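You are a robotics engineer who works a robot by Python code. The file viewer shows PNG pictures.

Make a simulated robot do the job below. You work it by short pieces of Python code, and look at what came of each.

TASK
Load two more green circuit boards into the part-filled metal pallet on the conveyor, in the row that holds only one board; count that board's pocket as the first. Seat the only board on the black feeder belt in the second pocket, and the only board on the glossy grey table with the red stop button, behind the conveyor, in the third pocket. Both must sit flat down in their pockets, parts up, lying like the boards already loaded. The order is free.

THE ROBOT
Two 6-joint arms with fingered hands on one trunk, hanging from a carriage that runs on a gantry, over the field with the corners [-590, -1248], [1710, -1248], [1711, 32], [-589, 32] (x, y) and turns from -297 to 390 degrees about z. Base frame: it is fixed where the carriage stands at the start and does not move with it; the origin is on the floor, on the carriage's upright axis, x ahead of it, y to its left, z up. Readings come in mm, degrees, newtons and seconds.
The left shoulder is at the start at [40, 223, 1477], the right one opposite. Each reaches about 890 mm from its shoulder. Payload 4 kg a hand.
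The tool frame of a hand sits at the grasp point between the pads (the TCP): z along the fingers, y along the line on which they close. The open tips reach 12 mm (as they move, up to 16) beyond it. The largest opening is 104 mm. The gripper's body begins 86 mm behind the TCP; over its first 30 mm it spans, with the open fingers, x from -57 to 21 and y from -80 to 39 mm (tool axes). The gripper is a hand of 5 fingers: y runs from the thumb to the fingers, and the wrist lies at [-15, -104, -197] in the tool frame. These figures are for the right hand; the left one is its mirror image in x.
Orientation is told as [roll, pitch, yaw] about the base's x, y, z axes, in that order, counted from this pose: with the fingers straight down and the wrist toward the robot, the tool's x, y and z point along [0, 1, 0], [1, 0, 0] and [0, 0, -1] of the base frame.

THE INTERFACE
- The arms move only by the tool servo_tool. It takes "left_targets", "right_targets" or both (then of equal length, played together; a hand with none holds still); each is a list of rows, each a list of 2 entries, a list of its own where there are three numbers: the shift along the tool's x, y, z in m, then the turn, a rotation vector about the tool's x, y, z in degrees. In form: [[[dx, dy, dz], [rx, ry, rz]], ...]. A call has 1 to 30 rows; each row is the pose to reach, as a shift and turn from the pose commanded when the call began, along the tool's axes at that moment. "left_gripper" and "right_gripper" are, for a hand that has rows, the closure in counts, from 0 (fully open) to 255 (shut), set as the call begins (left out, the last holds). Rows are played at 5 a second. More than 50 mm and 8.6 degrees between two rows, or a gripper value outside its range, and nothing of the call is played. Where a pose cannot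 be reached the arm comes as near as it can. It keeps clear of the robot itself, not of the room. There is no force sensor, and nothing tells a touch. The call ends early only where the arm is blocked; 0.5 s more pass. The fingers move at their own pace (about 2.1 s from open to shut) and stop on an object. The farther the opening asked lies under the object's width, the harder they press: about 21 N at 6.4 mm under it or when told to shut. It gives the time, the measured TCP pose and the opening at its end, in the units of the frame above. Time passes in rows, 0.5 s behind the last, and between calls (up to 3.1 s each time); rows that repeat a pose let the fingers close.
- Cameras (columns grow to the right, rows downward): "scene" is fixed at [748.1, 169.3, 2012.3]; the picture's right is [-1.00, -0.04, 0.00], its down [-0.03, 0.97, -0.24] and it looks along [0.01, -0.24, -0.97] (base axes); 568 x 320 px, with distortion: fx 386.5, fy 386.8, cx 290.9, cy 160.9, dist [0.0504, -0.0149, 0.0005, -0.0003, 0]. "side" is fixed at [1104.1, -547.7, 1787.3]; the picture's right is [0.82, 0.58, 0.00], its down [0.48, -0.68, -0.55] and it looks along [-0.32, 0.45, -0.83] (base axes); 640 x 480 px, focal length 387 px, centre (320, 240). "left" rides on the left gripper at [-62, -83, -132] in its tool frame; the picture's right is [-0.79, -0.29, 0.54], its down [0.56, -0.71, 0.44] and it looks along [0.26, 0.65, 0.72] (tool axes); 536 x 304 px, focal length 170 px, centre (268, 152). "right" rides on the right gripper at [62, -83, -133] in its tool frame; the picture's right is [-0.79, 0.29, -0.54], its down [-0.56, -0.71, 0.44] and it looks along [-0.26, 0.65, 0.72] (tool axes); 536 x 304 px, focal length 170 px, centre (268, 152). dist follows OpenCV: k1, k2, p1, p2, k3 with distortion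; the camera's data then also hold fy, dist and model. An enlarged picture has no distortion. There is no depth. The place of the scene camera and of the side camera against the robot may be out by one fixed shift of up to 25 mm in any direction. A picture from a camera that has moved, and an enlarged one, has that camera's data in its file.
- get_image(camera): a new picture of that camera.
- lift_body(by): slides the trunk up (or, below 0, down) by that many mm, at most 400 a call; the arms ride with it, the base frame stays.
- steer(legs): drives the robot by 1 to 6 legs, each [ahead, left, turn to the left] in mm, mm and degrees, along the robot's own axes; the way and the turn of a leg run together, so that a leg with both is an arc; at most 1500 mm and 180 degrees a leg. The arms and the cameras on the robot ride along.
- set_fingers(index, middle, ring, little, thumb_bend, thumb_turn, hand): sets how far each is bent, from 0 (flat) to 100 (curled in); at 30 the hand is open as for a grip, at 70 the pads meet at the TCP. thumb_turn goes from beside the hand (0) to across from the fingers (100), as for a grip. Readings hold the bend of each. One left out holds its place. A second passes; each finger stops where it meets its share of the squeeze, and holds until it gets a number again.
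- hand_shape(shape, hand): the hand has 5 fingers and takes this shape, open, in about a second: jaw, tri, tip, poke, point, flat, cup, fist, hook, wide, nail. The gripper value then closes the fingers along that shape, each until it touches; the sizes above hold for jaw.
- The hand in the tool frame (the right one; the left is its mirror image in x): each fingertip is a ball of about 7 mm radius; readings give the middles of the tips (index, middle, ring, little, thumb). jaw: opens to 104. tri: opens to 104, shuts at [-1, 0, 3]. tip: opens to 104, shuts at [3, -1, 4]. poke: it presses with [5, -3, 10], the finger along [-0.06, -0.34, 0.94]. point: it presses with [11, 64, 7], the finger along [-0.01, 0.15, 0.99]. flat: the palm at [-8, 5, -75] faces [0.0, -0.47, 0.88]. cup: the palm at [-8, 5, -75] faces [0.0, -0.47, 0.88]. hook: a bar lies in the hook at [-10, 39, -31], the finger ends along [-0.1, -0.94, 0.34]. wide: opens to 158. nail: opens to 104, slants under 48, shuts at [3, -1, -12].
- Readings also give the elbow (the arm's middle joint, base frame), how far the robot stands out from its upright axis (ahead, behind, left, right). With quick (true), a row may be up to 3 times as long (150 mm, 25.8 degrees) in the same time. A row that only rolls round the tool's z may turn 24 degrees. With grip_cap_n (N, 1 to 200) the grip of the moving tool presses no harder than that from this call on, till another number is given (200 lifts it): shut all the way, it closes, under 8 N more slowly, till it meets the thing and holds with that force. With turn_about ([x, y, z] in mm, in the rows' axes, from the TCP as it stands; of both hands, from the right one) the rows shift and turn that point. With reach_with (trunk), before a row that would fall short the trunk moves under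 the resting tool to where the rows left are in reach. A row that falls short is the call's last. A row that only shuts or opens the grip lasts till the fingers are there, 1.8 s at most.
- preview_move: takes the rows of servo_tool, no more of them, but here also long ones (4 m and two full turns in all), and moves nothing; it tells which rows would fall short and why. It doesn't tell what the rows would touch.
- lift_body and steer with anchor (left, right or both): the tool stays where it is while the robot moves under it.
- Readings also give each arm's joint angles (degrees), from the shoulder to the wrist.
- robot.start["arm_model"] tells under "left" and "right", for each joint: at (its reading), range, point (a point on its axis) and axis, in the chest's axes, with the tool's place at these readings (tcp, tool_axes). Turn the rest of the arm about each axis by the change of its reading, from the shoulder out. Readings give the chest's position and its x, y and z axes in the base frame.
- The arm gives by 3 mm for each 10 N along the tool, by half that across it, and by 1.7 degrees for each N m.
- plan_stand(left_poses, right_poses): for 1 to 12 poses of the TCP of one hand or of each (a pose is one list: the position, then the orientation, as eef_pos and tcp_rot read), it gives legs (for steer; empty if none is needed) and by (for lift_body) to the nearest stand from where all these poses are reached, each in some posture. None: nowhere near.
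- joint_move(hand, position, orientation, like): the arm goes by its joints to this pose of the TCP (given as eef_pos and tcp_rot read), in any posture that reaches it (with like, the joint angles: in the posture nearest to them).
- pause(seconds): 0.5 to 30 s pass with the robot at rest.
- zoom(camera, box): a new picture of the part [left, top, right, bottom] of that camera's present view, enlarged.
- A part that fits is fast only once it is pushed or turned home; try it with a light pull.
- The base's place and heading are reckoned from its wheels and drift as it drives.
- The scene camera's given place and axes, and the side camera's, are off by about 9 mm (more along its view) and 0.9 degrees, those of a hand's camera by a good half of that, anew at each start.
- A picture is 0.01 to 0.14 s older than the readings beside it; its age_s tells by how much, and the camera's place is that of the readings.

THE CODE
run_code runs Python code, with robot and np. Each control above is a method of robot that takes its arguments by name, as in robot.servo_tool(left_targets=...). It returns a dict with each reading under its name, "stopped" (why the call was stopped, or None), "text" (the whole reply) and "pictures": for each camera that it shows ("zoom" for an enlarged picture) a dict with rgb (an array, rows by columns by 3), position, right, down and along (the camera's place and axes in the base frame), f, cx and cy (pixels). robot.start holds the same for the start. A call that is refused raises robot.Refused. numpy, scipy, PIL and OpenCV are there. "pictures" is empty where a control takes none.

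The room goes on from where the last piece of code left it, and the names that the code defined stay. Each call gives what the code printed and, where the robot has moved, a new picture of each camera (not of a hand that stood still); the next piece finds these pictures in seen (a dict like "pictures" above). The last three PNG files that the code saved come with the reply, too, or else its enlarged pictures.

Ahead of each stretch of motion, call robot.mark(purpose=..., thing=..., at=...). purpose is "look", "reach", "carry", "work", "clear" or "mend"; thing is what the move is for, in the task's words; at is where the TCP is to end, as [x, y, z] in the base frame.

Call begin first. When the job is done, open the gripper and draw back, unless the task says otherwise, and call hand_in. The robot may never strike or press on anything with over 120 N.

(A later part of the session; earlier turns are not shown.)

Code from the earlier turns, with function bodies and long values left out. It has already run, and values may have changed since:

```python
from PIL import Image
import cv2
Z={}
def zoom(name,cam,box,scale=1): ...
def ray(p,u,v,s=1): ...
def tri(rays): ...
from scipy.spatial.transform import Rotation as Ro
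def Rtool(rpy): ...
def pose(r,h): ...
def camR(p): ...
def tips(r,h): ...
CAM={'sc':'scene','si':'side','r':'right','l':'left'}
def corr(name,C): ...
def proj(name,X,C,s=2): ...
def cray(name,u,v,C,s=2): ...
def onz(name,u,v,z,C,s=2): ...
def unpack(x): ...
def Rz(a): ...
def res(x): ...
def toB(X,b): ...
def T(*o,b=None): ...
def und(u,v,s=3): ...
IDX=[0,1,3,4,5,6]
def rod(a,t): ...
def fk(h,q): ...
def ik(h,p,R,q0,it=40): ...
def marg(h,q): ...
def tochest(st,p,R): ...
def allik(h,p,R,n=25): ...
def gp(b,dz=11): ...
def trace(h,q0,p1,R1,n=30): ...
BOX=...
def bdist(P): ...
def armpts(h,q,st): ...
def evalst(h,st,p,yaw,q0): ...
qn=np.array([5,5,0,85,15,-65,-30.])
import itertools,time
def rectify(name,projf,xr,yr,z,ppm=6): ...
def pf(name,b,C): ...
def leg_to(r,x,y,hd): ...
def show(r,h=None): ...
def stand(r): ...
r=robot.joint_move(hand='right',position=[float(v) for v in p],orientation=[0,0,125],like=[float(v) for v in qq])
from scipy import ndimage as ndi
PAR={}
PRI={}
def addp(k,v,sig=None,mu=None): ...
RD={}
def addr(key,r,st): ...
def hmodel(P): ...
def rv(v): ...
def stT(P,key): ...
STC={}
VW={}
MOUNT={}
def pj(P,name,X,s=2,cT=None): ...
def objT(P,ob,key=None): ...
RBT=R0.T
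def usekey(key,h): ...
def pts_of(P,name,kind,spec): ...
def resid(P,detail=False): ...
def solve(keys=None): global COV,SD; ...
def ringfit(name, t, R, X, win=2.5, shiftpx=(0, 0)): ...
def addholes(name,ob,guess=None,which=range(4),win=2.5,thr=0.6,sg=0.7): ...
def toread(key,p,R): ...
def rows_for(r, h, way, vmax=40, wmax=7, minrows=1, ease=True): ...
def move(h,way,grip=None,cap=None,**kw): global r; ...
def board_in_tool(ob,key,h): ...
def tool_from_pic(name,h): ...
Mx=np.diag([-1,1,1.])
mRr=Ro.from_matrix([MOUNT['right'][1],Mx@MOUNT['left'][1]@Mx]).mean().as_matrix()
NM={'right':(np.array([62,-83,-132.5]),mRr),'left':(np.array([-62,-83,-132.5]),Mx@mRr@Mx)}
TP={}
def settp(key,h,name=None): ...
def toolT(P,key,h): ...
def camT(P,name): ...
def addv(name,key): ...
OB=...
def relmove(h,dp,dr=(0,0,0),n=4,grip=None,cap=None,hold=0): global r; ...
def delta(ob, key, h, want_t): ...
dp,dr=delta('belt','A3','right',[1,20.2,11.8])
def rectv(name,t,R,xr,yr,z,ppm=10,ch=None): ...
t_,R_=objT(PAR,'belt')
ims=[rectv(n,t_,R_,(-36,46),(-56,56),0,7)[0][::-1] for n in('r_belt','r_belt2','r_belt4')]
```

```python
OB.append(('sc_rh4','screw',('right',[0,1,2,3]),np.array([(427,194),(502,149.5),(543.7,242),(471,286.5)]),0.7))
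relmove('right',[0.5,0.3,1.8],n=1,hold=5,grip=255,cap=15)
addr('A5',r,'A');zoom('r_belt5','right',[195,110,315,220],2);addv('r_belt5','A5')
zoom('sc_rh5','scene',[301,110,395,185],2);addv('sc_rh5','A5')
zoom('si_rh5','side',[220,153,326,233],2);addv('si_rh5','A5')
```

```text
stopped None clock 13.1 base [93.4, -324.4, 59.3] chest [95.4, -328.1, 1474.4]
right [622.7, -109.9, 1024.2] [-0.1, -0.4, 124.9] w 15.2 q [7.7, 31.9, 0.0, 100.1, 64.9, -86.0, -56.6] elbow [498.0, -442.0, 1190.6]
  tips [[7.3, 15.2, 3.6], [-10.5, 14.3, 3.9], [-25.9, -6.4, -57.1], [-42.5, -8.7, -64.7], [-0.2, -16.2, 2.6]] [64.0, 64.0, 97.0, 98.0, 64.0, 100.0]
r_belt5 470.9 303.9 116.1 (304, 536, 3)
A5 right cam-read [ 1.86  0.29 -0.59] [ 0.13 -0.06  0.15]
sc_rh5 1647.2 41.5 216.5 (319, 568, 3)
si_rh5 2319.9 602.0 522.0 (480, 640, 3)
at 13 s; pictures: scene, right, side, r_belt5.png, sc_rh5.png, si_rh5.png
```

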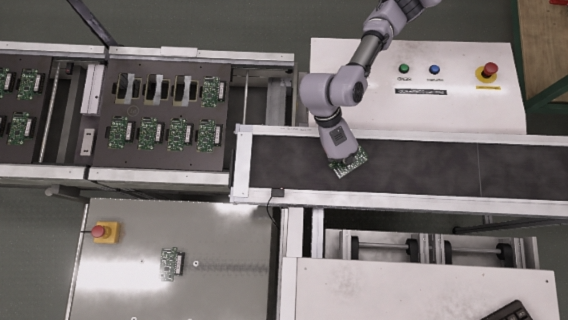

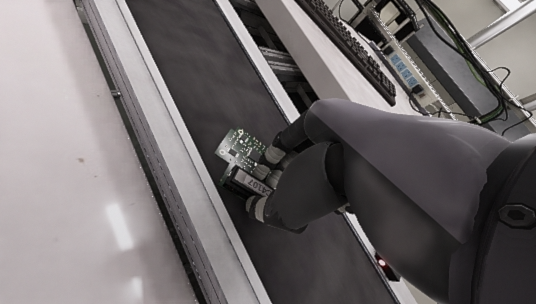

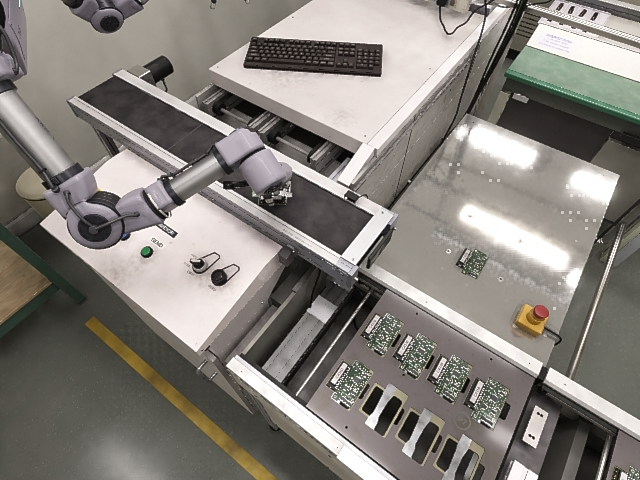

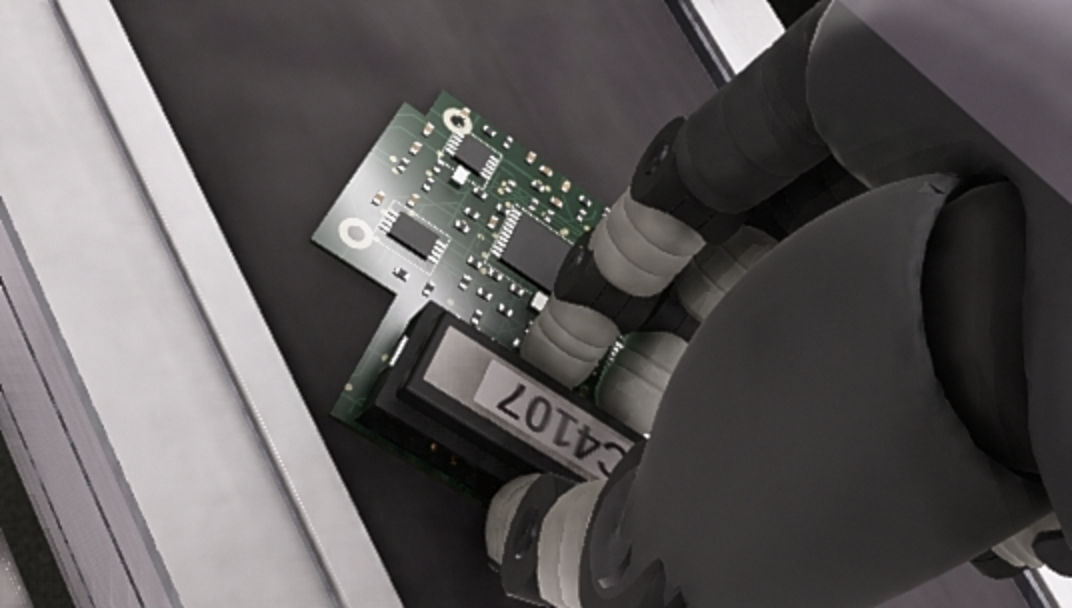

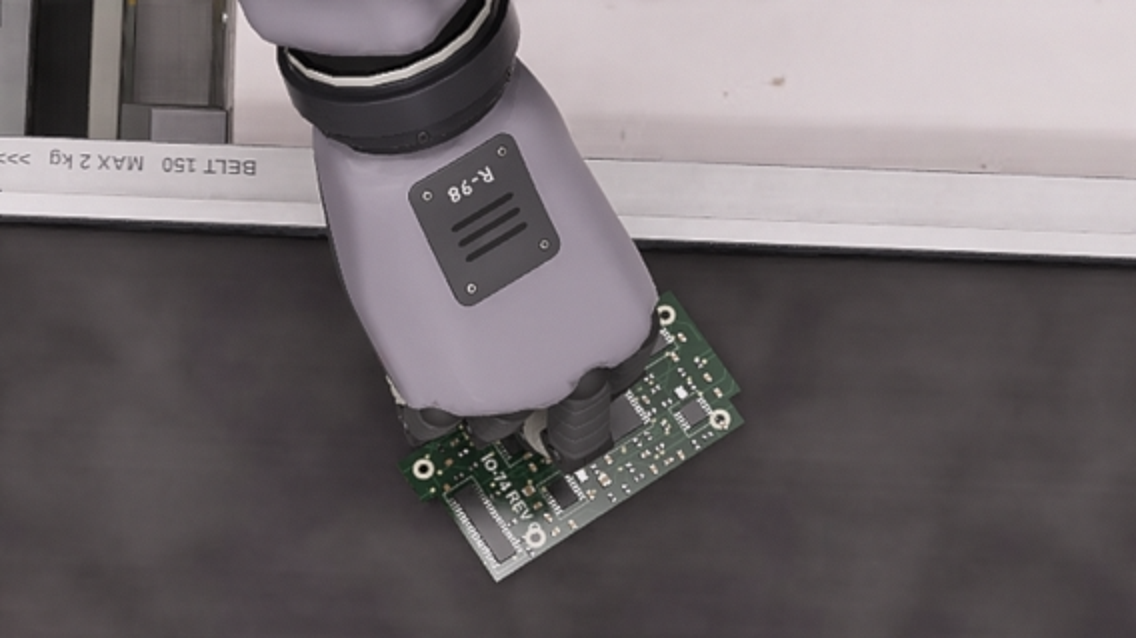

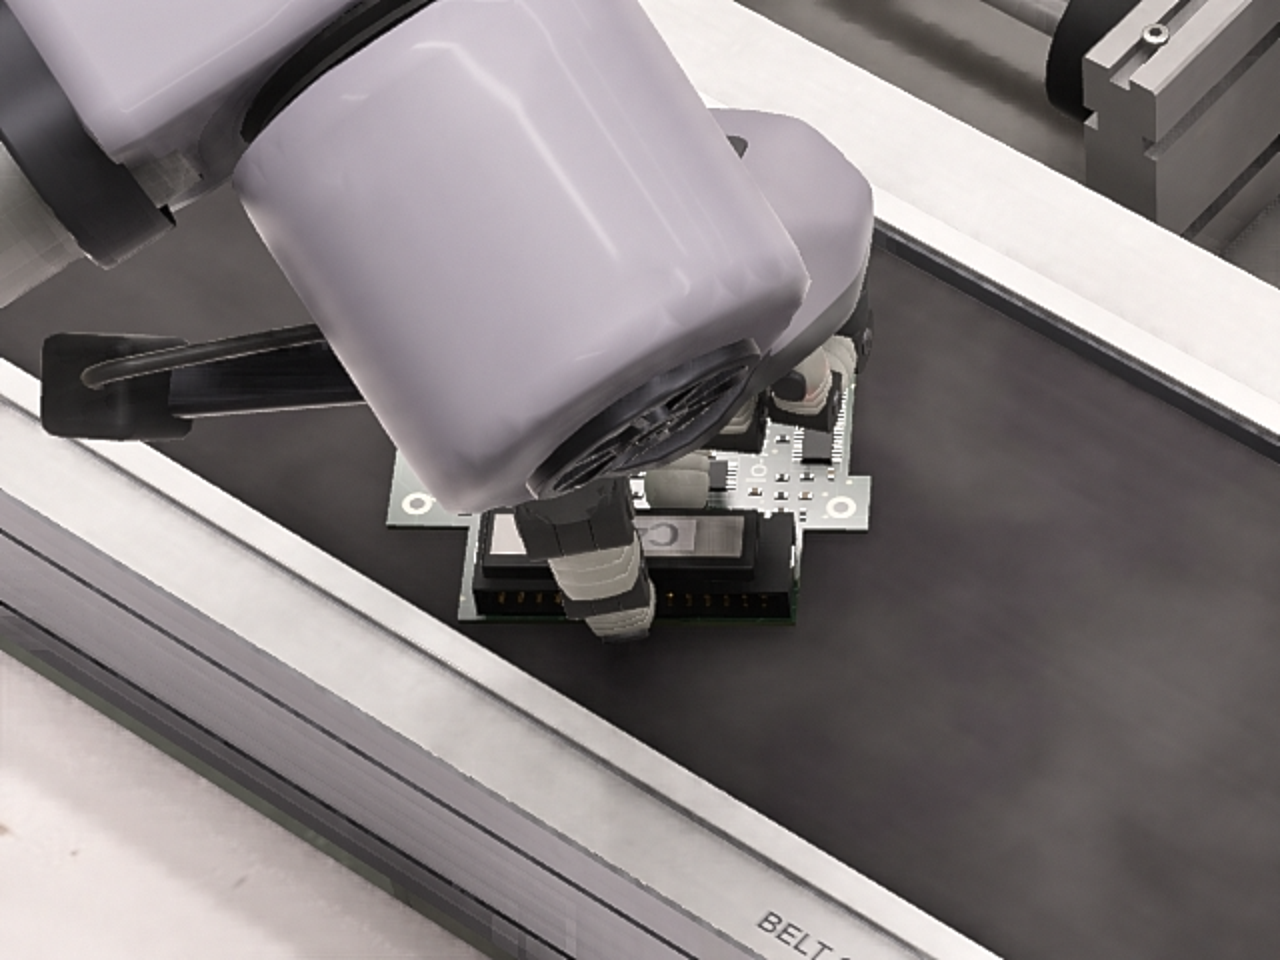

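```python
def armballs(h,q,st):
    P,R,pts,_=fk(h,q);L=[];rad=[]
    for a,b_,rr in[(pts[1],pts[2],48),(pts[2],pts[3],58),(pts[3],pts[4],48),(pts[4],pts[5],60)]:
        L.append(np.linspace(a,b_,6));rad+=[rr]*6
    L.append(pts[2][None]);rad.append(75)
    return np.vstack(L)@Rz(st[2]).T+[st[0],st[1],st[3]],np.array(rad)
def clr(h,q,st):
    P,rad=armballs(h,q,st);best=(1e9,'')
    for k,(lo,hi) in BOX.items():
        d=(np.linalg.norm(np.maximum(0,np.maximum(np.array(lo)-P,P-np.array(hi))),axis=-1)-rad).min()
        if d<best[0]:best=(round(d),k)
    return best
P2=PAR['pock']+[91.75,0,0,0];P3=PAR['pock']+[183.5,0,0,0]
qr=np.array(r['right_joint angles']);ql=np.array(r['left_joint angles'])
out=[]
for hd,zc,x,y in itertools.product((5,15,25),(1475,1525),(660,720,780,840),(-60,-100,-140,-180)):
    st=(x,y,hd,zc)
    a=evalst('left',st,gp(PAR['tab'],13),0,qn)
    if not a or a[1]<15:continue
    a2=evalst('left',st,gp(PAR['tab'],100),0,a[0]);a3=evalst('left',st,gp(PAR['tab'],200),0,a[0])
    b1=evalst('right',st,gp(P2,13),0,qn);b2=evalst('right',st,gp(P2,1090-850+zc-1475),0,qn)
    if not(a2 and a3 and b1 and b2) or min(b1[1],b2[1])<8:continue
    cl=min(clr('left',k[0],st) for k in(a,a2,a3));cr=min(clr('right',k[0],st) for k in(b1,b2))
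    out.append((cl,cr,st,round(min(a[1],a2[1],a3[1])),round(min(b1[1],b2[1])),np.round(a[0][IDX]),np.round(b1[0][IDX]),np.round(b2[0][IDX])))
for o in sorted(out,key=lambda o:-o[0][0])[:25]:print(o)
```

```text
((16, 'cab'), (83, 'console'), (660, -100, 5, 1525), 24, 12, array([ 15.,   1.,  35.,  18., -13., -21.]), array([-10.,  -1.,  82.,  -7., -35.,   9.]), array([ -7.,  -4., 132.,  -6., -89.,   2.]))
((14, 'cab'), (84, 'console'), (660, -60, 5, 1525), 18, 11, array([ 13.,  -3.,  35.,   2., -11.,  -7.]), array([-11.,   4.,  82.,  -0., -35.,   7.]), array([-10.,  11., 133.,   5., -86.,  12.]))
((-19, 'cab'), (49, 'console'), (660, -100, 5, 1475), 24, 12, array([  5.,   1.,  59.,   9., -27., -11.]), array([-13.,  -2.,  94.,  -6., -44.,   7.]), array([ -7.,  -4., 132.,  -6., -89.,   2.]))
((-26, 'cab'), (50, 'console'), (660, -60, 5, 1475), 17, 11, array([  4.,  -3.,  59.,   1., -26.,  -6.]), array([-13.,   5.,  94.,   0., -44.,   8.]), array([-10.,  11., 133.,   5., -86.,  12.]))
at 13 s; pictures: none, as the robot has not moved
```

```python
out=[]
for hd,zc,x,y in itertools.product((0,10,20),(1525,1555),(700,740,780,820,860),(-70,-110,-150,-190)):
    st=(x,y,hd,zc)
    a=evalst('left',st,gp(PAR['tab'],13),0,qn)
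    if not a or a[1]<15:continue
    a2=evalst('left',st,gp(PAR['tab'],100),0,a[0]);a3=evalst('left',st,gp(PAR['tab'],200),0,a[0])
    b1=evalst('right',st,gp(P2,13),0,qn);b2=evalst('right',st,gp(P2,1075-850),0,qn)
    if not(a2 and a3 and b1 and b2) or min(b1[1],b2[1])<6:continue
    cl=[clr('left',k[0],st)[0] for k in(a,a2,a3)];cr=min(clr('right',k[0],st) for k in(b1,b2))
    out.append((cl,cr,st,round(min(a[1],a2[1],a3[1])),round(min(b1[1],b2[1])),np.round(a[0][IDX]),np.round(b1[0][IDX]),np.round(b2[0][IDX])))
for o in sorted(out,key=lambda o:-min(o[0]))[:25]:print(o)
```

```text
([85, 64, 83], (86, 'conv'), (780, -150, 20, 1555), 22, 9, array([ 14.,   1.,  33.,  50., -18., -64.]), array([-34.,  -2.,  83., -43., -19.,  56.]), array([-46., -12., 135., -17., -53.,  15.]))
([69, 64, 89], (86, 'conv'), (820, -110, 20, 1555), 18, 8, array([  2.,  -2.,  49.,  35., -18., -51.]), array([-40.,   3.,  82., -57., -13.,  75.]), array([-57.,  -2., 136., -17., -45.,  26.]))
([69, 63, 94], (86, 'conv'), (780, -70, 20, 1555), 9, 9, array([  7.,  -7.,  40.,  25., -14., -44.]), array([-37.,   9.,  82., -39., -15.,  63.]), array([-57.,  21., 133., -17., -46.,  49.]))
([76, 63, 86], (86, 'conv'), (780, -110, 20, 1555), 16, 9, array([ 10.,  -3.,  38.,  36., -16., -53.]), array([-35.,   3.,  83., -40., -17.,  58.]), array([-50.,   4., 135., -15., -51.,  29.]))
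([95, 61, 92], (86, 'conv'), (740, -70, 20, 1555), 8, 13, array([ 20.,  -7.,  22.,  39.,  -8., -56.]), array([-32.,  10.,  82., -26., -18.,  50.]), array([-50.,  25., 131., -12., -51.,  49.]))
([57, 60, 94], (86, 'conv'), (860, -70, 10, 1555), 19, 7, array([-13.,  -1.,  61.,  25., -12., -33.]), array([-40.,   3.,  86., -29., -11.,  39.]), array([-58.,   4., 137.,  -9., -43.,  19.]))
([52, 59, 99], (86, 'conv'), (860, -70, 0, 1555), 24, 6, array([-19.,   1.,  60.,   8.,  -4.,  -7.]), array([-34.,  -1.,  91.,  -1., -20.,  -0.]), array([-47.,  -3., 138.,  -0., -54.,  -3.]))
([53, 52, 84], (86, 'conv'), (820, -70, 10, 1555), 18, 8, array([ -7.,  -2.,  56.,  21., -13., -30.]), array([-35.,   3.,  87., -18., -16.,  28.]), array([-51.,   7., 136.,  -7., -50.,  20.]))
([57, 52, 79], (86, 'conv'), (820, -110, 10, 1555), 25, 7, array([ -6.,   2.,  55.,  32., -15., -38.]), array([-34.,  -3.,  87., -24., -17.,  28.]), array([-47.,  -9., 137.,  -9., -53.,   4.]))
([81, 49, 69], (86, 'conv'), (740, -150, 10, 1555), 28, 7, array([ 13.,   6.,  34.,  50., -14., -55.]), array([-22.,  -6.,  82., -23., -24.,  24.]), array([-29., -16., 130., -14., -62.,  -1.]))
([58, 47, 73], (86, 'conv'), (780, -110, 10, 1555), 24, 10, array([  1.,   2.,  48.,  31., -14., -38.]), array([-29.,  -2.,  86., -19., -21.,  24.]), array([-39.,  -6., 134.,  -9., -58.,   7.]))
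([52, 46, 77], (86, 'conv'), (780, -70, 10, 1555), 17, 10, array([ -1.,  -3.,  48.,  19., -12., -28.]), array([-30.,   4.,  86., -13., -20.,  24.]), array([-43.,   9., 134.,  -5., -55.,  20.]))
([67, 45, 69], (86, 'conv'), (740, -110, 10, 1555), 23, 13, array([  9.,   1.,  38.,  34., -12., -41.]), array([-23.,  -1.,  83., -16., -24.,  22.]), array([-32.,  -3., 131.,  -8., -63.,   9.]))
([44, 48, 85], (86, 'conv'), (820, -70, 0, 1555), 24, 9, array([-14.,   1.,  56.,   7.,  -6.,  -6.]), array([-28.,  -1.,  89.,  -1., -24.,   0.]), array([-39.,  -3., 135.,  -1., -60.,  -2.]))
([73, 44, 68], (86, 'conv'), (700, -110, 20, 1525), 12, 9, array([ 24.,  -5.,  23.,  30., -13., -47.]), array([-28.,   6.,  90., -19., -29.,  38.]), array([-37.,  15., 135.,  -8., -66.,  34.]))
([90, 43, 69], (86, 'conv'), (700, -70, 10, 1555), 16, 17, array([ 20.,  -3.,  21.,  37.,  -5., -46.]), array([-18.,   5.,  80.,  -7., -26.,  19.]), array([-28.,  12., 127.,  -1., -63.,  19.]))
([59, 43, 72], (86, 'conv'), (740, -70, 10, 1555), 16, 13, array([  7.,  -3.,  38.,  19., -10., -29.]), array([-24.,   4.,  84., -10., -23.,  21.]), array([-35.,  11., 131.,  -3., -60.,  20.]))
([48, 42, 77], (86, 'conv'), (780, -110, 0, 1555), 29, 7, array([ -7.,   6.,  53.,  24., -10., -20.]), array([-23.,  -7.,  85.,  -8., -26.,   1.]), array([-30., -16., 131.,  -7., -64., -12.]))
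([40, 40, 74], (86, 'conv'), (780, -70, 0, 1555), 24, 12, array([-8.,  1., 51.,  6., -7., -5.]), array([-23.,  -1.,  86.,  -1., -26.,   0.]), array([-31.,  -2., 132.,  -1., -64.,  -2.]))
([50, 37, 68], (86, 'conv'), (740, -110, 0, 1555), 28, 8, array([ -0.,   5.,  46.,  26., -10., -22.]), array([-17.,  -6.,  81.,  -8., -27.,   2.]), array([-22., -15., 127.,  -8., -67.,  -9.]))
([61, 35, 62], (86, 'conv'), (700, -110, 0, 1555), 28, 10, array([  8.,   5.,  36.,  32.,  -9., -29.]), array([-11.,  -6.,  76.,  -8., -29.,   3.]), array([-16., -13., 122.,  -8., -69.,  -7.]))
([41, 34, 65], (86, 'conv'), (740, -70, 0, 1555), 24, 17, array([-1.,  1., 45.,  6., -7., -6.]), array([-17.,  -1.,  82.,  -1., -28.,   0.]), array([-23.,  -2., 127.,  -1., -67.,  -1.]))
([50, 31, 60], (86, 'conv'), (700, -70, 0, 1555), 24, 21, array([ 7.,  1., 35.,  9., -5., -9.]), array([-11.,  -1.,  77.,  -1., -29.,   0.]), array([-16.,  -2., 122.,  -1., -69.,  -1.]))
([49, 28, 48], (86, 'conv'), (700, -150, 10, 1525), 27, 9, array([ 13.,   4.,  39.,  32., -18., -37.]), array([-19.,  -6.,  87., -18., -32.,  18.]), array([-21., -14., 130., -14., -71.,   0.]))
([37, 24, 48], (86, 'conv'), (700, -110, 10, 1525), 22, 12, array([ 10.,  -0.,  42.,  20., -17., -27.]), array([-20.,  -0.,  88., -12., -32.,  18.]), array([-23.,  -1., 132.,  -7., -72.,   9.]))
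at 13 s; pictures: none, as the robot has not moved
```

```python
robot.mark(purpose='carry',thing='board from the feeder belt to the second pocket',at=[float(v) for v in gp(P2,13)])
r=robot.lift_body(by=65);show(r)
addr('A6',r,'A');zoom('r_h6','right',[195,110,315,220],2);addv('r_h6','A6')
zoom('sc_rh6','scene',[301,110,395,185],2);addv('sc_rh6','A6')
zoom('si_rh6','side',[210,133,316,213],2);addv('si_rh6','A6')
```

```text
stopped None clock 14.4 base [93.4, -324.4, 59.3] chest [94.8, -328.6, 1542.1]
left [34.0, 396.8, 1206.5] [0.0, 0.0, 59.2] w 103.7 q [26.0, 25.6, 0.0, 93.4, 25.4, -82.1, 1.5] elbow [-118.7, 37.8, 1277.0]
  tips [[-10.9, 58.7, 3.1], [10.3, 59.3, 4.1], [30.7, 59.3, -0.3], [54.1, 55.2, -18.0], [-0.1, -59.1, 2.6]] [30.0, 30.0, 30.0, 30.0, 30.0, 98.0]
right [624.2, -111.7, 1085.2] [-0.1, 0.2, 124.8] w 13.2 q [7.5, 31.4, 0.0, 99.6, 64.1, -86.0, -57.2] elbow [497.0, -441.5, 1254.4]
  tips [[6.8, 14.0, 4.7], [-10.2, 14.3, 3.1], [-26.9, -5.0, -66.4], [-42.4, -6.5, -70.5], [-0.9, -14.9, 3.0]] [64.0, 64.0, 100.0, 100.0, 64.0, 100.0]
r_h6 470.9 303.9 116.1 (304, 536, 3)
A6 right cam-read [ 0.65  0.12 -1.09] [0.11 0.16 0.29]
sc_rh6 1647.2 41.5 216.5 (319, 568, 3)
si_rh6 2319.9 662.0 642.0 (480, 640, 3)
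at 14 s; pictures: scene, right, left, side, r_h6.png, sc_rh6.png, si_rh6.png
```

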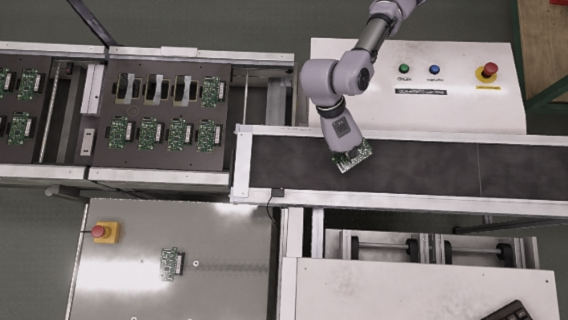

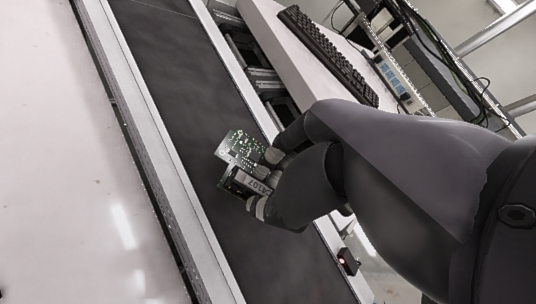

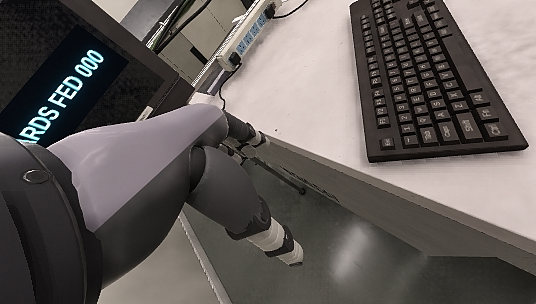

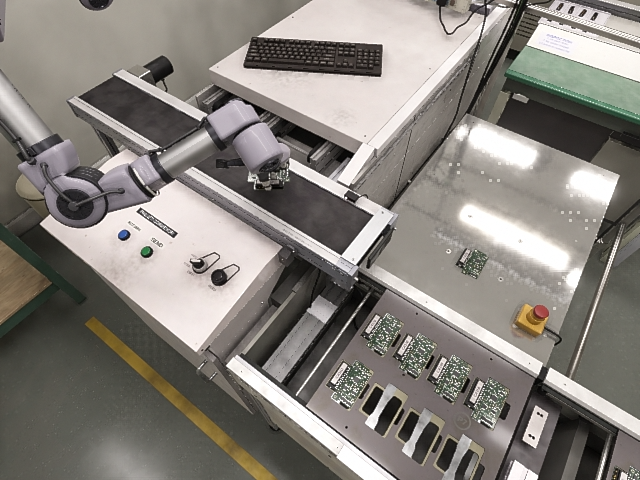

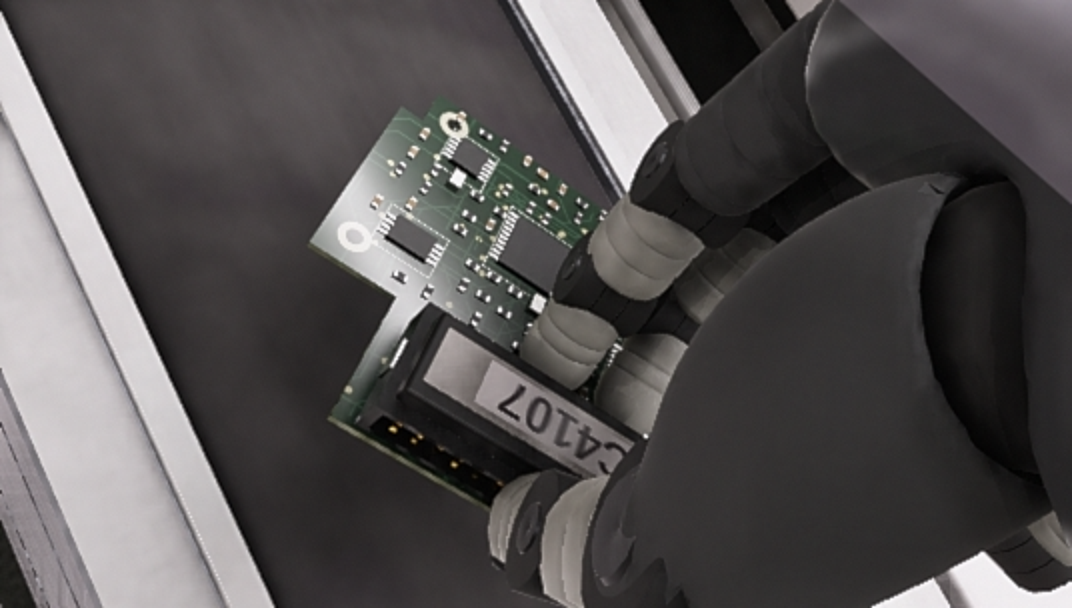

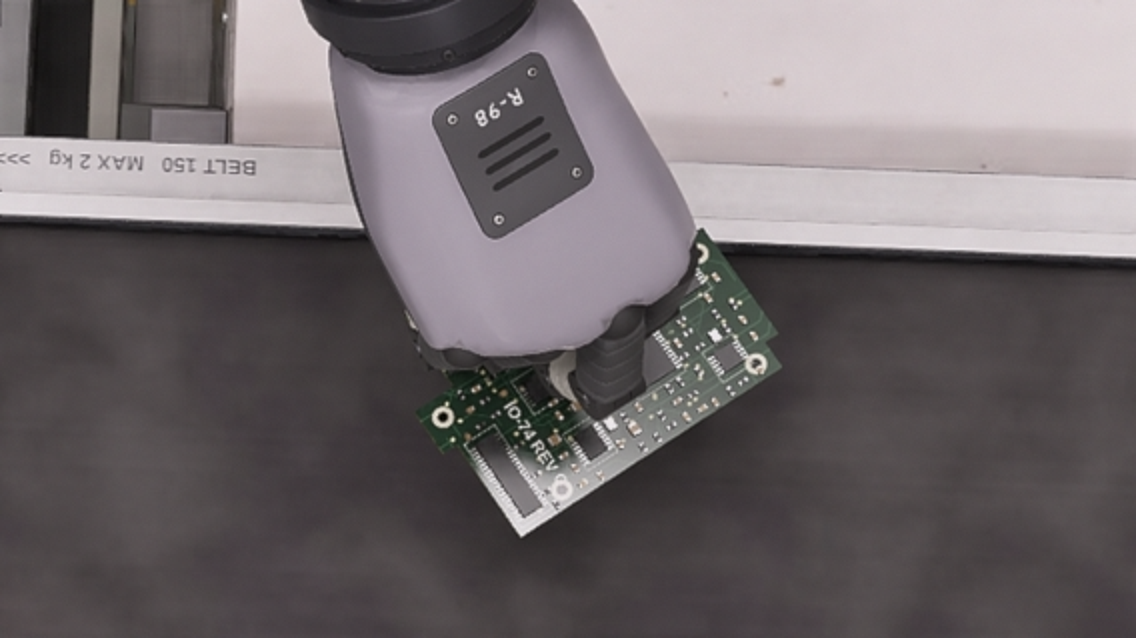

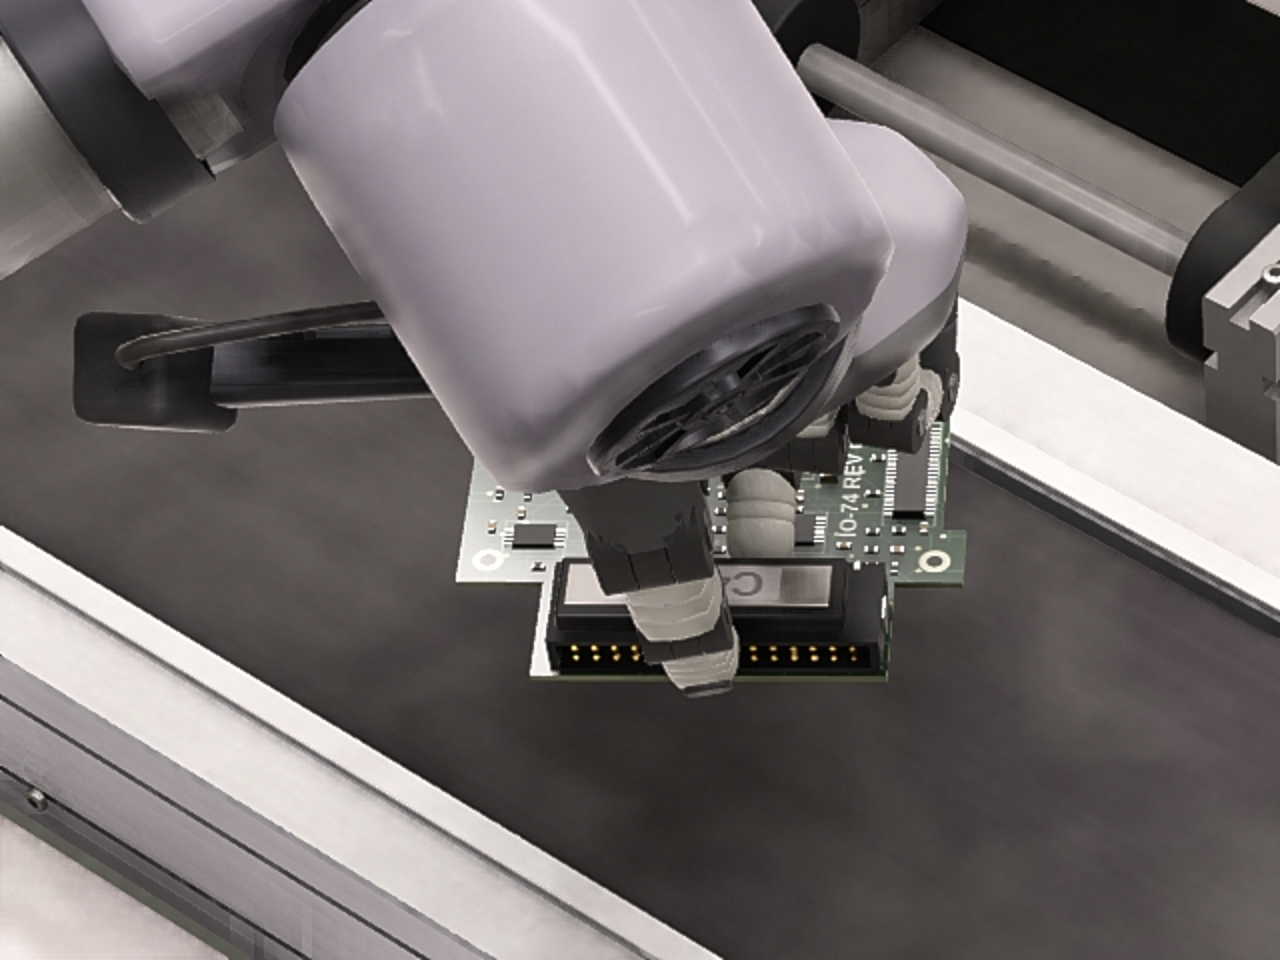

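```python
addp('lab',[-25.65,-14.5,-27.8,25.4,13.2],[1]*5)
def labpts(P): a=P['lab'];return np.array([[a[1],a[3],a[4]],[a[0],a[3],a[4]],[a[1],a[2],a[4]],[a[0],a[2],a[4]]])
_pts_of=pts_of
def pts_of(P,name,kind,spec):
    if kind=='lab':
        t,R=objT(P,spec[0],VW.get(name));return labpts(P)[spec[1]]@R.T+t
    if kind=='pad':
        t,R=objT(P,spec[0],VW.get(name));return np.array([np.r_[P[k],0] for k in spec[1]])@R.T+t
    return _pts_of(P,name,kind,spec)
def edgepos(prof,xs,sign):
    g=sign*np.gradient(ndi.gaussian_filter1d(prof,1.0));i=int(np.clip(g.argmax(),1,len(g)-2));lo=max(0,i-5);hi=min(len(g),i+6)
    w=np.clip(g[lo:hi]-0.3*g[i],0,None);return (w*xs[lo:hi]).sum()/max(w.sum(),1e-9),g[i]
def addlab(name,ob,which,sg=0.6,w=1.6):
    t,R=objT(PAR,ob,VW.get(name));L=labpts(PAR);I=[];U=[];info=[]
    for i in which:
        cx_,cy_,z=L[i];sx=-1 if i in(0,2) else 1;sy=-1 if i in(0,1) else 1  # inward direction
        im,xs,ys=rectv(name,t,R,(cx_-w,cx_+w),sorted((cy_+sy*2,cy_+sy*5)),z);ex,gx=edgepos(im.mean((0,2)),xs,sx)
        im,xs,ys=rectv(name,t,R,sorted((cx_+sx*2,cx_+sx*5)),(cy_-w,cy_+w),z);ey,gy=edgepos(im.mean((1,2)),ys,sy)
        info.append((round(ex-cx_,2),round(ey-cy_,2),int(gx),int(gy)))
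        if min(gx,gy)>4:I.append(i);U.append(pj(PAR,name,np.array([ex,ey,z])@R.T+t)[0])
    if I:OB.append((name,'lab',(ob,I),np.array(U),sg))
    print(name,'lab',[tuple(float(v) for v in i) for i in info])
addp('padA',[-26.4,33.1],[1,1]);addp('padB',[19.1,47.1],[1,1]);addp('padC',[7.1,-48.0],[1,1])
def addpad(name,ob,which,win=1.0,sg=0.6,thr=0.6):
    t,R=objT(PAR,ob,VW.get(name));I=[];U=[];info=[]
    for k in which:
        x,y=PAR[k];e=1.1+win;im,xs,ys=rectv(name,t,R,(x-e,x+e),(y-e,y+e),0,20)
        g2=np.arange(-22,23)/20;tp=ndi.gaussian_filter((np.hypot(*np.meshgrid(g2,g2))<.65).astype(np.float32),3)
        sc=cv2.matchTemplate(np.ascontiguousarray(im[...,0]),tp,cv2.TM_CCOEFF_NORMED);j,i=np.unravel_index(sc.argmax(),sc.shape)
        X=np.array([xs[i+22],ys[j+22],0]);info.append((k,np.round(X[:2]-[x,y],2).tolist(),round(float(sc.max()),2)))
        if sc.max()>thr and 0<i<sc.shape[1]-1 and 0<j<sc.shape[0]-1:I.append(k);U.append(pj(PAR,name,X@R.T+t)[0])
    if I:OB.append((name,'pad',(ob,I),np.array(U),sg))
    print(name,info)
for n in('r_belt','r_belt2','sc_belt','si_belt','r_belt1'):addlab(n,'belt',range(4))
for n in('r_belt3','r_belt4'):addlab(n,'belt',[0,1])
addlab('si_tab','tab',range(4));addlab('sc_tab','tab',range(4));addlab('si_pock','pock',range(4));addlab('sc_pock','pock',range(4))
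for n in('r_belt','r_belt2'):addpad(n,'belt',['padA','padB','padC'])
for n in('r_belt3','r_belt4'):addpad(n,'belt',['padA','padB'])
addp('hr1',[2.4,19.6,13.5,0,0,0],[5]*3+[5]*3)
addholes('r_h6','hr1',[(354,236),(454,125)],[0,1],sg=.4)
addholes('sc_rh6','hr1',[(756,364),(442,417),(560,488)],[1,2,3],sg=.4)
addholes('si_rh6','hr1',[(488,560),(934,560)],[0,2],sg=.4)
OB.append(('sc_rh6','screw',('right',[0,1,2,3]),np.array([(453,119),(532,72),(576.5,172.5),(499,219.5)]),0.7))
solve(['hr1','nA6right'])
addlab('r_h6','hr1',[0,1]);addpad('r_h6','hr1',['padA','padB']);addlab('si_rh6','hr1',[1,2,3])
t=time.time();solve();print(time.time()-t)
for k in('hr1','right','lab','hm','padA','padB','pock','tab','belt'):print(k,PAR[k],SD[k])
for o in OB:
    if o[1] in('lab','pad') or o[0].endswith('6'):print(o[:3],np.round((pj(PAR,o[0],pts_of(PAR,*o[:3]))-o[3]).ravel(),1))
```

```text
r_belt lab [(0.03, -0.1, 29.0, 22.0), (0.27, -0.22, 28.0, 31.0), (0.03, 0.02, 28.0, 23.0), (0.26, 0.01, 33.0, 24.0)]
r_belt2 lab [(0.21, 0.04, 24.0, 23.0), (0.34, 0.05, 26.0, 22.0), (0.18, 0.22, 26.0, 24.0), (0.33, 0.22, 28.0, 25.0)]
sc_belt lab [(-0.09, 0.21, 20.0, 19.0), (0.16, 0.21, 18.0, 18.0), (-0.08, 0.44, 23.0, 22.0), (0.13, 0.45, 24.0, 22.0)]
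si_belt lab [(0.43, 0.15, 26.0, 27.0), (0.49, 0.16, 24.0, 28.0), (0.43, 0.46, 27.0, 30.0), (0.48, 0.42, 28.0, 26.0)]
r_belt1 lab [(-0.09, -0.01, 24.0, 30.0), (0.05, -0.02, 25.0, 30.0), (-0.09, 0.2, 25.0, 27.0), (0.04, 0.19, 25.0, 27.0)]
r_belt3 lab [(0.36, 0.06, 20.0, 20.0), (0.44, 0.05, 21.0, 20.0)]
r_belt4 lab [(0.38, 0.02, 20.0, 25.0), (0.41, -0.01, 23.0, 24.0)]
si_tab lab [(0.01, 0.57, 25.0, 20.0), (0.2, 0.57, 22.0, 20.0), (0.0, 0.71, 23.0, 20.0), (0.19, 0.66, 23.0, 20.0)]
sc_tab lab [(0.16, 0.07, 13.0, 16.0), (0.36, 0.17, 14.0, 14.0), (0.14, 0.39, 13.0, 13.0), (0.34, 0.44, 14.0, 15.0)]
si_pock lab [(-0.06, 0.23, 33.0, 31.0), (0.14, 0.24, 32.0, 31.0), (-0.07, 0.47, 34.0, 34.0), (0.11, 0.48, 33.0, 34.0)]
sc_pock lab [(0.13, 0.04, 14.0, 14.0), (0.25, -0.03, 14.0, 15.0), (0.1, 0.09, 14.0, 14.0), (0.25, 0.15, 14.0, 14.0)]
r_belt [('padA', [0.05, -0.1], 0.99), ('padB', [0.05, 0.1], 0.94), ('padC', [0.05, 0.15], 0.96)]
r_belt2 [('padA', [0.1, -0.1], 0.98), ('padB', [0.0, 0.1], 0.95), ('padC', [-0.0, 0.15], 0.97)]
r_belt3 [('padA', [0.1, -0.05], 0.98), ('padB', [0.0, 0.1], 0.95)]
r_belt4 [('padA', [0.1, -0.1], 0.97), ('padB', [0.0, 0.15], 0.96)]
r_h6 hr1 [0.75, 0.84]
sc_rh6 hr1 [0.88, 0.89, 0.74]
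si_rh6 hr1 [0.74, 0.9]
cost 168.9 n 493 12
r_h6 lab [(0.3, 0.05, 21.0, 24.0), (0.33, 0.07, 20.0, 23.0)]
r_h6 [('padA', [0.0, -0.05], 0.95), ('padB', [-0.05, 0.1], 0.97)]
si_rh6 lab [(0.7, 0.16, 30.0, 29.0), (0.36, 0.47, 18.0, 22.0), (0.28, 0.36, 26.0, 19.0)]
cost 34.5 n 507 140
24.521326065063477
hr1 [ 2.54 18.74 14.62 -0.03  1.25  0.38] [0.35 0.41 0.56 0.12 0.14 0.14]
right [5.54 0.17 4.21 0.28 0.24 0.08] [0.47 0.48 0.51 0.08 0.08 0.09]
lab [-25.47 -14.49 -27.48  25.48  13.68] [0.06 0.04 0.13 0.05 0.07]
hm [ 37.    40.5  -46.49  37.   -29.47] [0.07 0.03 0.16 0.07 0.14]
padA [-26.36  33.  ] [0.07 0.06]
padB [19.12 47.22] [0.07 0.06]
pock [1010.35 -331.5   849.23   -0.06] [1.15 1.02 0.9  0.09]
tab [1115.89  212.3   752.     -0.04] [1.08 1.49 1.07 0.09]
belt [ 609.97  -94.98 1009.85  125.06] [0.68 0.71 0.65 0.09]
('r_belt', 'lab', ('belt', [0, 1, 2, 3])) [-0.1 -0.3  0.5  0.4 -0.1  0.2  0.3  0.3]
('r_belt2', 'lab', ('belt', [0, 1, 2, 3])) [ 0.   0.   0.1 -0.1  0.1 -0.1  0.1 -0.1]
('sc_belt', 'lab', ('belt', [0, 1, 2, 3])) [ 0.1  0.1 -0.1 -0.2  0.1  0.1 -0.1 -0. ]
('si_belt', 'lab', ('belt', [0, 1, 2, 3])) [-0.2  0.1 -0.1 -0.3  0.2  0.1  0.1 -0.3]
('r_belt1', 'lab', ('belt', [0, 1, 2, 3])) [-0.1  0.2 -0.2  0.2 -0.1  0.1 -0.2  0. ]
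('r_belt3', 'lab', ('belt', [0, 1])) [-0.1  0.3  0.  -0. ]
('r_belt4', 'lab', ('belt', [0, 1])) [-0.   0.3  0.1 -0.3]
('si_tab', 'lab', ('tab', [0, 1, 2, 3])) [-0.1  0.3 -0.2  0.2  0.1  0.   0.  -0.2]
('sc_tab', 'lab', ('tab', [0, 1, 2, 3])) [-0.   0.2  0.1 -0.1 -0.1 -0.1  0.1 -0.2]
('si_pock', 'lab', ('pock', [0, 1, 2, 3])) [ 0.1  0.1 -0.   0.   0.1  0.1 -0.   0.1]
('sc_pock', 'lab', ('pock', [0, 1, 2, 3])) [ 0.1 -0.4 -0.1 -0.2 -0.1  0.2 -0.1  0. ]
('r_belt', 'pad', ('belt', ['padA', 'padB', 'padC'])) [-0.2 -0.1  0.2 -0.   0.1 -0. ]
('r_belt2', 'pad', ('belt', ['padA', 'padB', 'padC'])) [-0.1  0.1 -0.  -0.1  0.  -0.1]
('r_belt3', 'pad', ('belt', ['padA', 'padB'])) [ 0.1  0.  -0.  -0.1]
('r_belt4', 'pad', ('belt', ['padA', 'padB'])) [-0.2  0.1  0.2  0. ]
('r_h6', 'hole', ('hr1', [0, 1])) [-0.1  0.1  0.  -0.1]
('sc_rh6', 'hole', ('hr1', [1, 2, 3])) [-0. -0.  0. -0. -0.  0.]
('si_rh6', 'hole', ('hr1', [0, 2])) [ 0.1 -0.1 -0.   0.2]
('sc_rh6', 'screw', ('right', [0, 1, 2, 3])) [-0.5  0.2  0.4  0.1  0.2 -0.4 -0.2  0.1]
('r_h6', 'lab', ('hr1', [0, 1])) [-0.1  0.3  0.2 -0.2]
('r_h6', 'pad', ('hr1', ['padA', 'padB'])) [ 0.  -0.1  0.1 -0.2]
('si_rh6', 'lab', ('hr1', [1, 2, 3])) [-0.2  0.6  0.3 -0.  -0.2 -0.8]
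at 14 s; pictures: none, as the robot has not moved
```

```python
def place_pose(ob,b,dz):
    hb=PAR[ob];Rt=Rz(b[3])@(RBT@rv(hb[3:])).T
    return b[:3]+[0,0,dz]-Rt@hb[:3],Rt
def pockets():
    pit=(PAR['b56'][:3]-PAR['b35'][:3])/3
    return [PAR['pock']+np.r_[pit*i,0] for i in range(4)]
PK=pockets();print(PK)
stB=(780,-150,18,1542)
p,R=place_pose('hr1',PK[1],0);p[2]=1080
pc,Rc=tochest(stB,p,R);print(pc)
q,w,mm,dm,Q=trace('right',np.array(r['right_joint angles']),pc,Rc);print(q,w,mm,dm)
stA=stand(r);print(min(clr('right',q_,stA) for q_ in Q))
pw=Rz(stA[2])@pc+[stA[0],stA[1],stA[3]];Rw=Rz(stA[2])@Rc;print(pw)
rows=rows_for(r,'right',[(pw,Rw)],vmax=38,wmax=7.5);print(len(rows))
pv=robot.preview_move(right_targets=rows);print(pv['text'])
# sweep of both arms along the arc
leg=leg_to(r,*stB[:3]);print(leg)
def arc(r,leg,n=20):
    x,y,h=r['robot x, y, heading'];out=[]
    for i in range(n):
        d=Rz(h+leg[2]/n/2)[:2,:2]@np.array(leg[:2])/n;x+=d[0];y+=d[1];h+=leg[2]/n;out.append((x,y,h,r['chest position'][2]))
    return out
for st in arc(r,leg,10):print(np.round(st),clr('right',q,st),clr('left',np.array(r['left_joint angles']),st),np.round(Rz(st[2])@pc+[st[0],st[1],st[3]]))
```

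```text
[array([1010.35, -331.5 ,  849.23,   -0.06]), array([1102.14, -331.57,  849.25,   -0.06]), array([1193.94, -331.64,  849.27,   -0.06]), array([1285.74, -331.71,  849.3 ,   -0.06])]
[ 231.39 -268.62 -462.  ]
[-44.07 -15.36   0.   138.2  -16.26 -55.11   8.58] 0.0019995831063197374 5.803574702613332 3.639304491090801
(153, 'feeder')
[ 443.91 -266.78 1080.1 ]
14
right hand would fall short: row 13, 14 (row 13: the arm would meet the robot's body; short by 13.0 mm and 4.0 degrees; the last pose is in reach with the trunk moved by -500.0 mm; with reach_with the robot looks for a place from which the rows are in reach)
right fingertips at the last pose, as now bent (base frame): [[449.0, -253.0, 1077.0], [460.0, -266.0, 1077.0], [456.0, -292.0, 1147.0], [465.0, -306.0, 1152.0], [432.0, -279.0, 1077.0]]
[659.3228941281028, -299.05405173135205, -41.3]
[ 154. -285.   55. 1542.] (182, 'console') (180, 'feeder') [ 507. -249. 1080.]
[ 218. -250.   51. 1542.] (175, 'feeder') (158, 'cab') [ 572. -239. 1080.]
[ 284. -220.   47. 1542.] (171, 'feeder') (146, 'cab') [ 638. -235. 1080.]
[ 351. -195.   43. 1542.] (169, 'feeder') (146, 'cab') [ 704. -235. 1080.]
[ 421. -175.   39. 1542.] (170, 'feeder') (144, 'kbd') [ 769. -240. 1080.]
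[ 492. -159.   35. 1542.] (172, 'feeder') (136, 'kbd') [ 835. -250. 1080.]
[ 563. -149.   30. 1542.] (176, 'feeder') (131, 'kbd') [ 899. -264. 1080.]
[ 636. -144.   26. 1542.] (183, 'feeder') (146, 'kbd') [ 962. -283. 1080.]
[ 708. -144.   22. 1542.] (196, 'feeder') (146, 'cab') [1023. -306. 1080.]
[ 780. -150.   18. 1542.] (209, 'feeder') (162, 'cab') [1083. -334. 1080.]
at 14 s; pictures: scene, side
```

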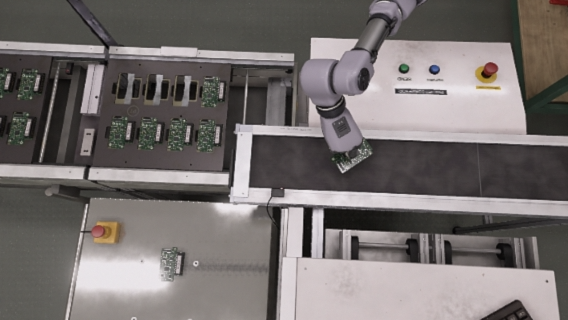

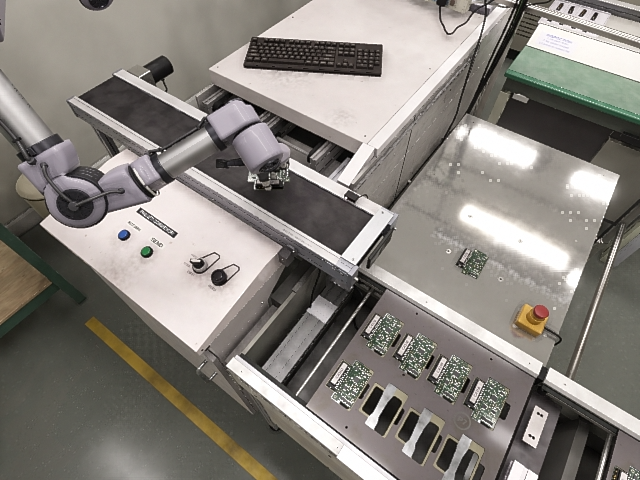

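```python
def via(stFrom,stTo,p,R):
    pc,Rc=tochest(stFrom,p,R);return Rz(stTo[2])@pc+[stTo[0],stTo[1],stTo[3]],Rz(stTo[2])@Rc
def longrows(r,h,way):
    p0,Rr=pose(r,h);return [[(Rr.T@(p-p0)/1000).tolist(),Ro.from_matrix(Rr.T@R).as_rotvec(degrees=True).tolist()] for p,R in way]
for stB in[(780,-150,18,1542),(770,-135,17,1542)]:
    pp,Rp=place_pose('hr1',PK[1],0)
    carry=(np.array([1130,-365,1080.]),Rtool([0,0,22]))
    way=[carry,(pp+[0,0,70],Rp),(pp,Rp),(pp+[0,0,80],Rp),(np.array([1130,-380,1060.]),Rtool([0,0,15]))]
    pv=robot.preview_move(right_targets=longrows(r,'right',[via(stB,stA,*w) for w in way]));print(stB,pv['text'].split('\n')[0])
    q=np.array(r['right_joint angles'])
    for w in way:
        q,e,mm,dm,Q=trace('right',q,*tochest(stB,*w));print('  R',np.round(q[IDX]),round(e,1),round(mm),min(clr('right',q_,stB) for q_ in Q))
    way=[(gp(PAR['tab'],200)+[30,30,0],Rtool([0,0,0])),(gp(PAR['tab'],45),Rtool([0,0,0])),(gp(PAR['tab'],14),Rtool([0,0,0]))]
    pv=robot.preview_move(left_targets=longrows(r,'left',[via(stB,stA,*w) for w in way]));print(stB,pv['text'].split('\n')[0])
    q=np.array(r['left_joint angles'])
    for w in way:
        q,e,mm,dm,Q=trace('left',q,*tochest(stB,*w));print('  L',np.round(q[IDX]),round(e,1),round(mm),min(clr('left',q_,stB) for q_ in Q))
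```

```text
(780, -150, 18, 1542) every row is in reach
  R [-43.  22. 137.   7. -56.  14.] 0.0 7 (-30, 'post')
  R [-40.  -7. 106. -25. -31.  30.] 0.0 8 (141, 'feeder')
  R [-34.  -4.  87. -40. -20.  50.] 0.0 16 (85, 'conv')
  R [-40.  -7. 109. -24. -33.  28.] 0.0 16 (88, 'conv')
  R [-43.  20. 133.   2. -53.  21.] 0.0 11 (149, 'feeder')
(780, -150, 18, 1542) every row is in reach
  L [ -4.   4.  93.  17. -54. -22.] 0.0 27 (74, 'cab')
  L [  2.   1.  58.  27. -27. -38.] 0.0 24 (53, 'cab')
  L [  8.   2.  45.  38. -20. -50.] 0.0 24 (54, 'cab')
(770, -135, 17, 1542) every row is in reach
  R [-42.  28. 135.  10. -54.  18.] 0.0 9 (-19, 'post')
  R [-38.  -4. 106. -22. -32.  29.] 0.0 9 (141, 'feeder')
  R [-33.  -2.  87. -34. -20.  45.] 0.0 19 (85, 'conv')
  R [-39.  -4. 109. -21. -34.  28.] 0.0 19 (88, 'conv')
  R [-42.  25. 131.   4. -51.  24.] 0.0 13 (149, 'feeder')
(770, -135, 17, 1542) every row is in reach
  L [ -4.   3.  93.  15. -54. -21.] 0.0 26 (72, 'cab')
  L [  1.  -0.  58.  24. -26. -35.] 0.0 23 (49, 'cab')
  L [  7.   0.  45.  34. -19. -46.] 0.0 23 (50, 'cab')
at 14 s; pictures: scene, side
```

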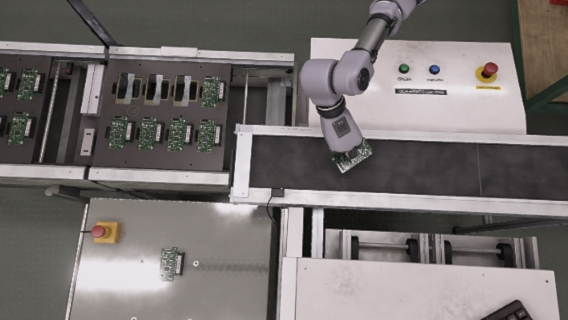

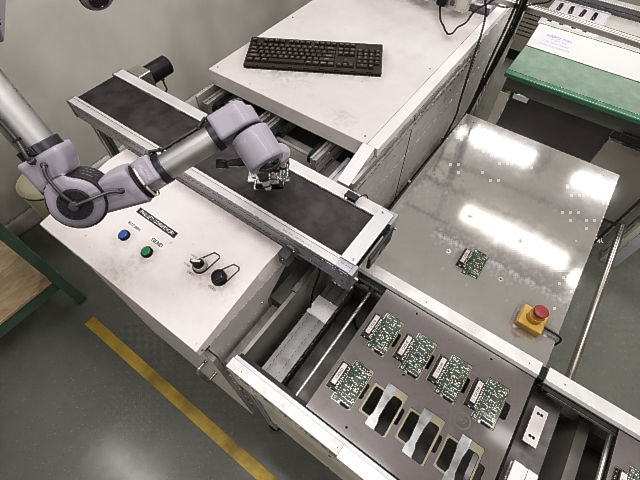

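```python
stB=(775,-143,17.5,1542)
carry=via(stB,stA,np.array([1135,-358,1082.]),Rtool([0,0,20]))
rows=rows_for(r,'right',[carry],vmax=36,wmax=7)
pv=robot.preview_move(right_targets=rows);print(len(rows),pv['text'].split('\n')[0])
assert 'every row' in pv['text']
r=robot.servo_tool(right_targets=rows);show(r,'right')
assert r['stopped'] is None and r['right_width']>10
r=robot.steer(legs=[leg_to(r,*stB[:3])]);show(r)
STC['B']=np.array(r['robot x, y, heading'][:2]);addr('B1',r,'B')
```

```text
12 every row is in reach
stopped None clock 17.3 base [93.4, -324.4, 59.3] chest [94.9, -328.6, 1542.1]
right [506.2, -249.7, 1081.7] [0.0, -0.2, 62.1] w 13.5 q [-39.5, 20.2, 0.0, 136.2, 7.2, -58.4, 13.6] elbow [316.8, -624.8, 1273.4]
  tips [[6.8, 14.0, 4.7], [-10.2, 14.3, 3.1], [-26.9, -5.0, -66.4], [-42.4, -6.5, -70.5], [0.1, -16.2, 2.8]] [65.0, 65.0, 100.0, 100.0, 64.0, 100.0]
stopped None clock 21.5 base [784.5, -132.8, 17.4] chest [789.2, -133.3, 1542.3]
left [1227.9, 446.7, 1207.1] [0.0, 0.0, 17.4] w 103.7 q [26.1, 25.6, 0.0, 93.4, 25.4, -82.1, 1.5] elbow [873.9, 281.9, 1276.8]
  tips [[-10.9, 58.7, 3.1], [10.3, 59.3, 4.1], [30.7, 59.3, -0.3], [54.1, 55.2, -18.0], [-0.1, -59.1, 2.6]] [30.0, 30.0, 30.0, 30.0, 30.0, 98.0]
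right [1150.0, -349.7, 1082.1] [-0.2, -0.1, 20.3] w 13.4 q [-39.4, 20.3, 0.0, 136.3, 7.3, -58.6, 13.5] elbow [758.4, -504.6, 1273.7]
  tips [[6.8, 14.0, 4.7], [-10.2, 14.3, 3.1], [-26.9, -5.0, -66.4], [-42.4, -6.5, -70.5], [0.1, -16.7, 2.4]] [65.0, 65.0, 100.0, 100.0, 64.0, 100.0]
at 21 s; pictures: scene, right, left, side
```

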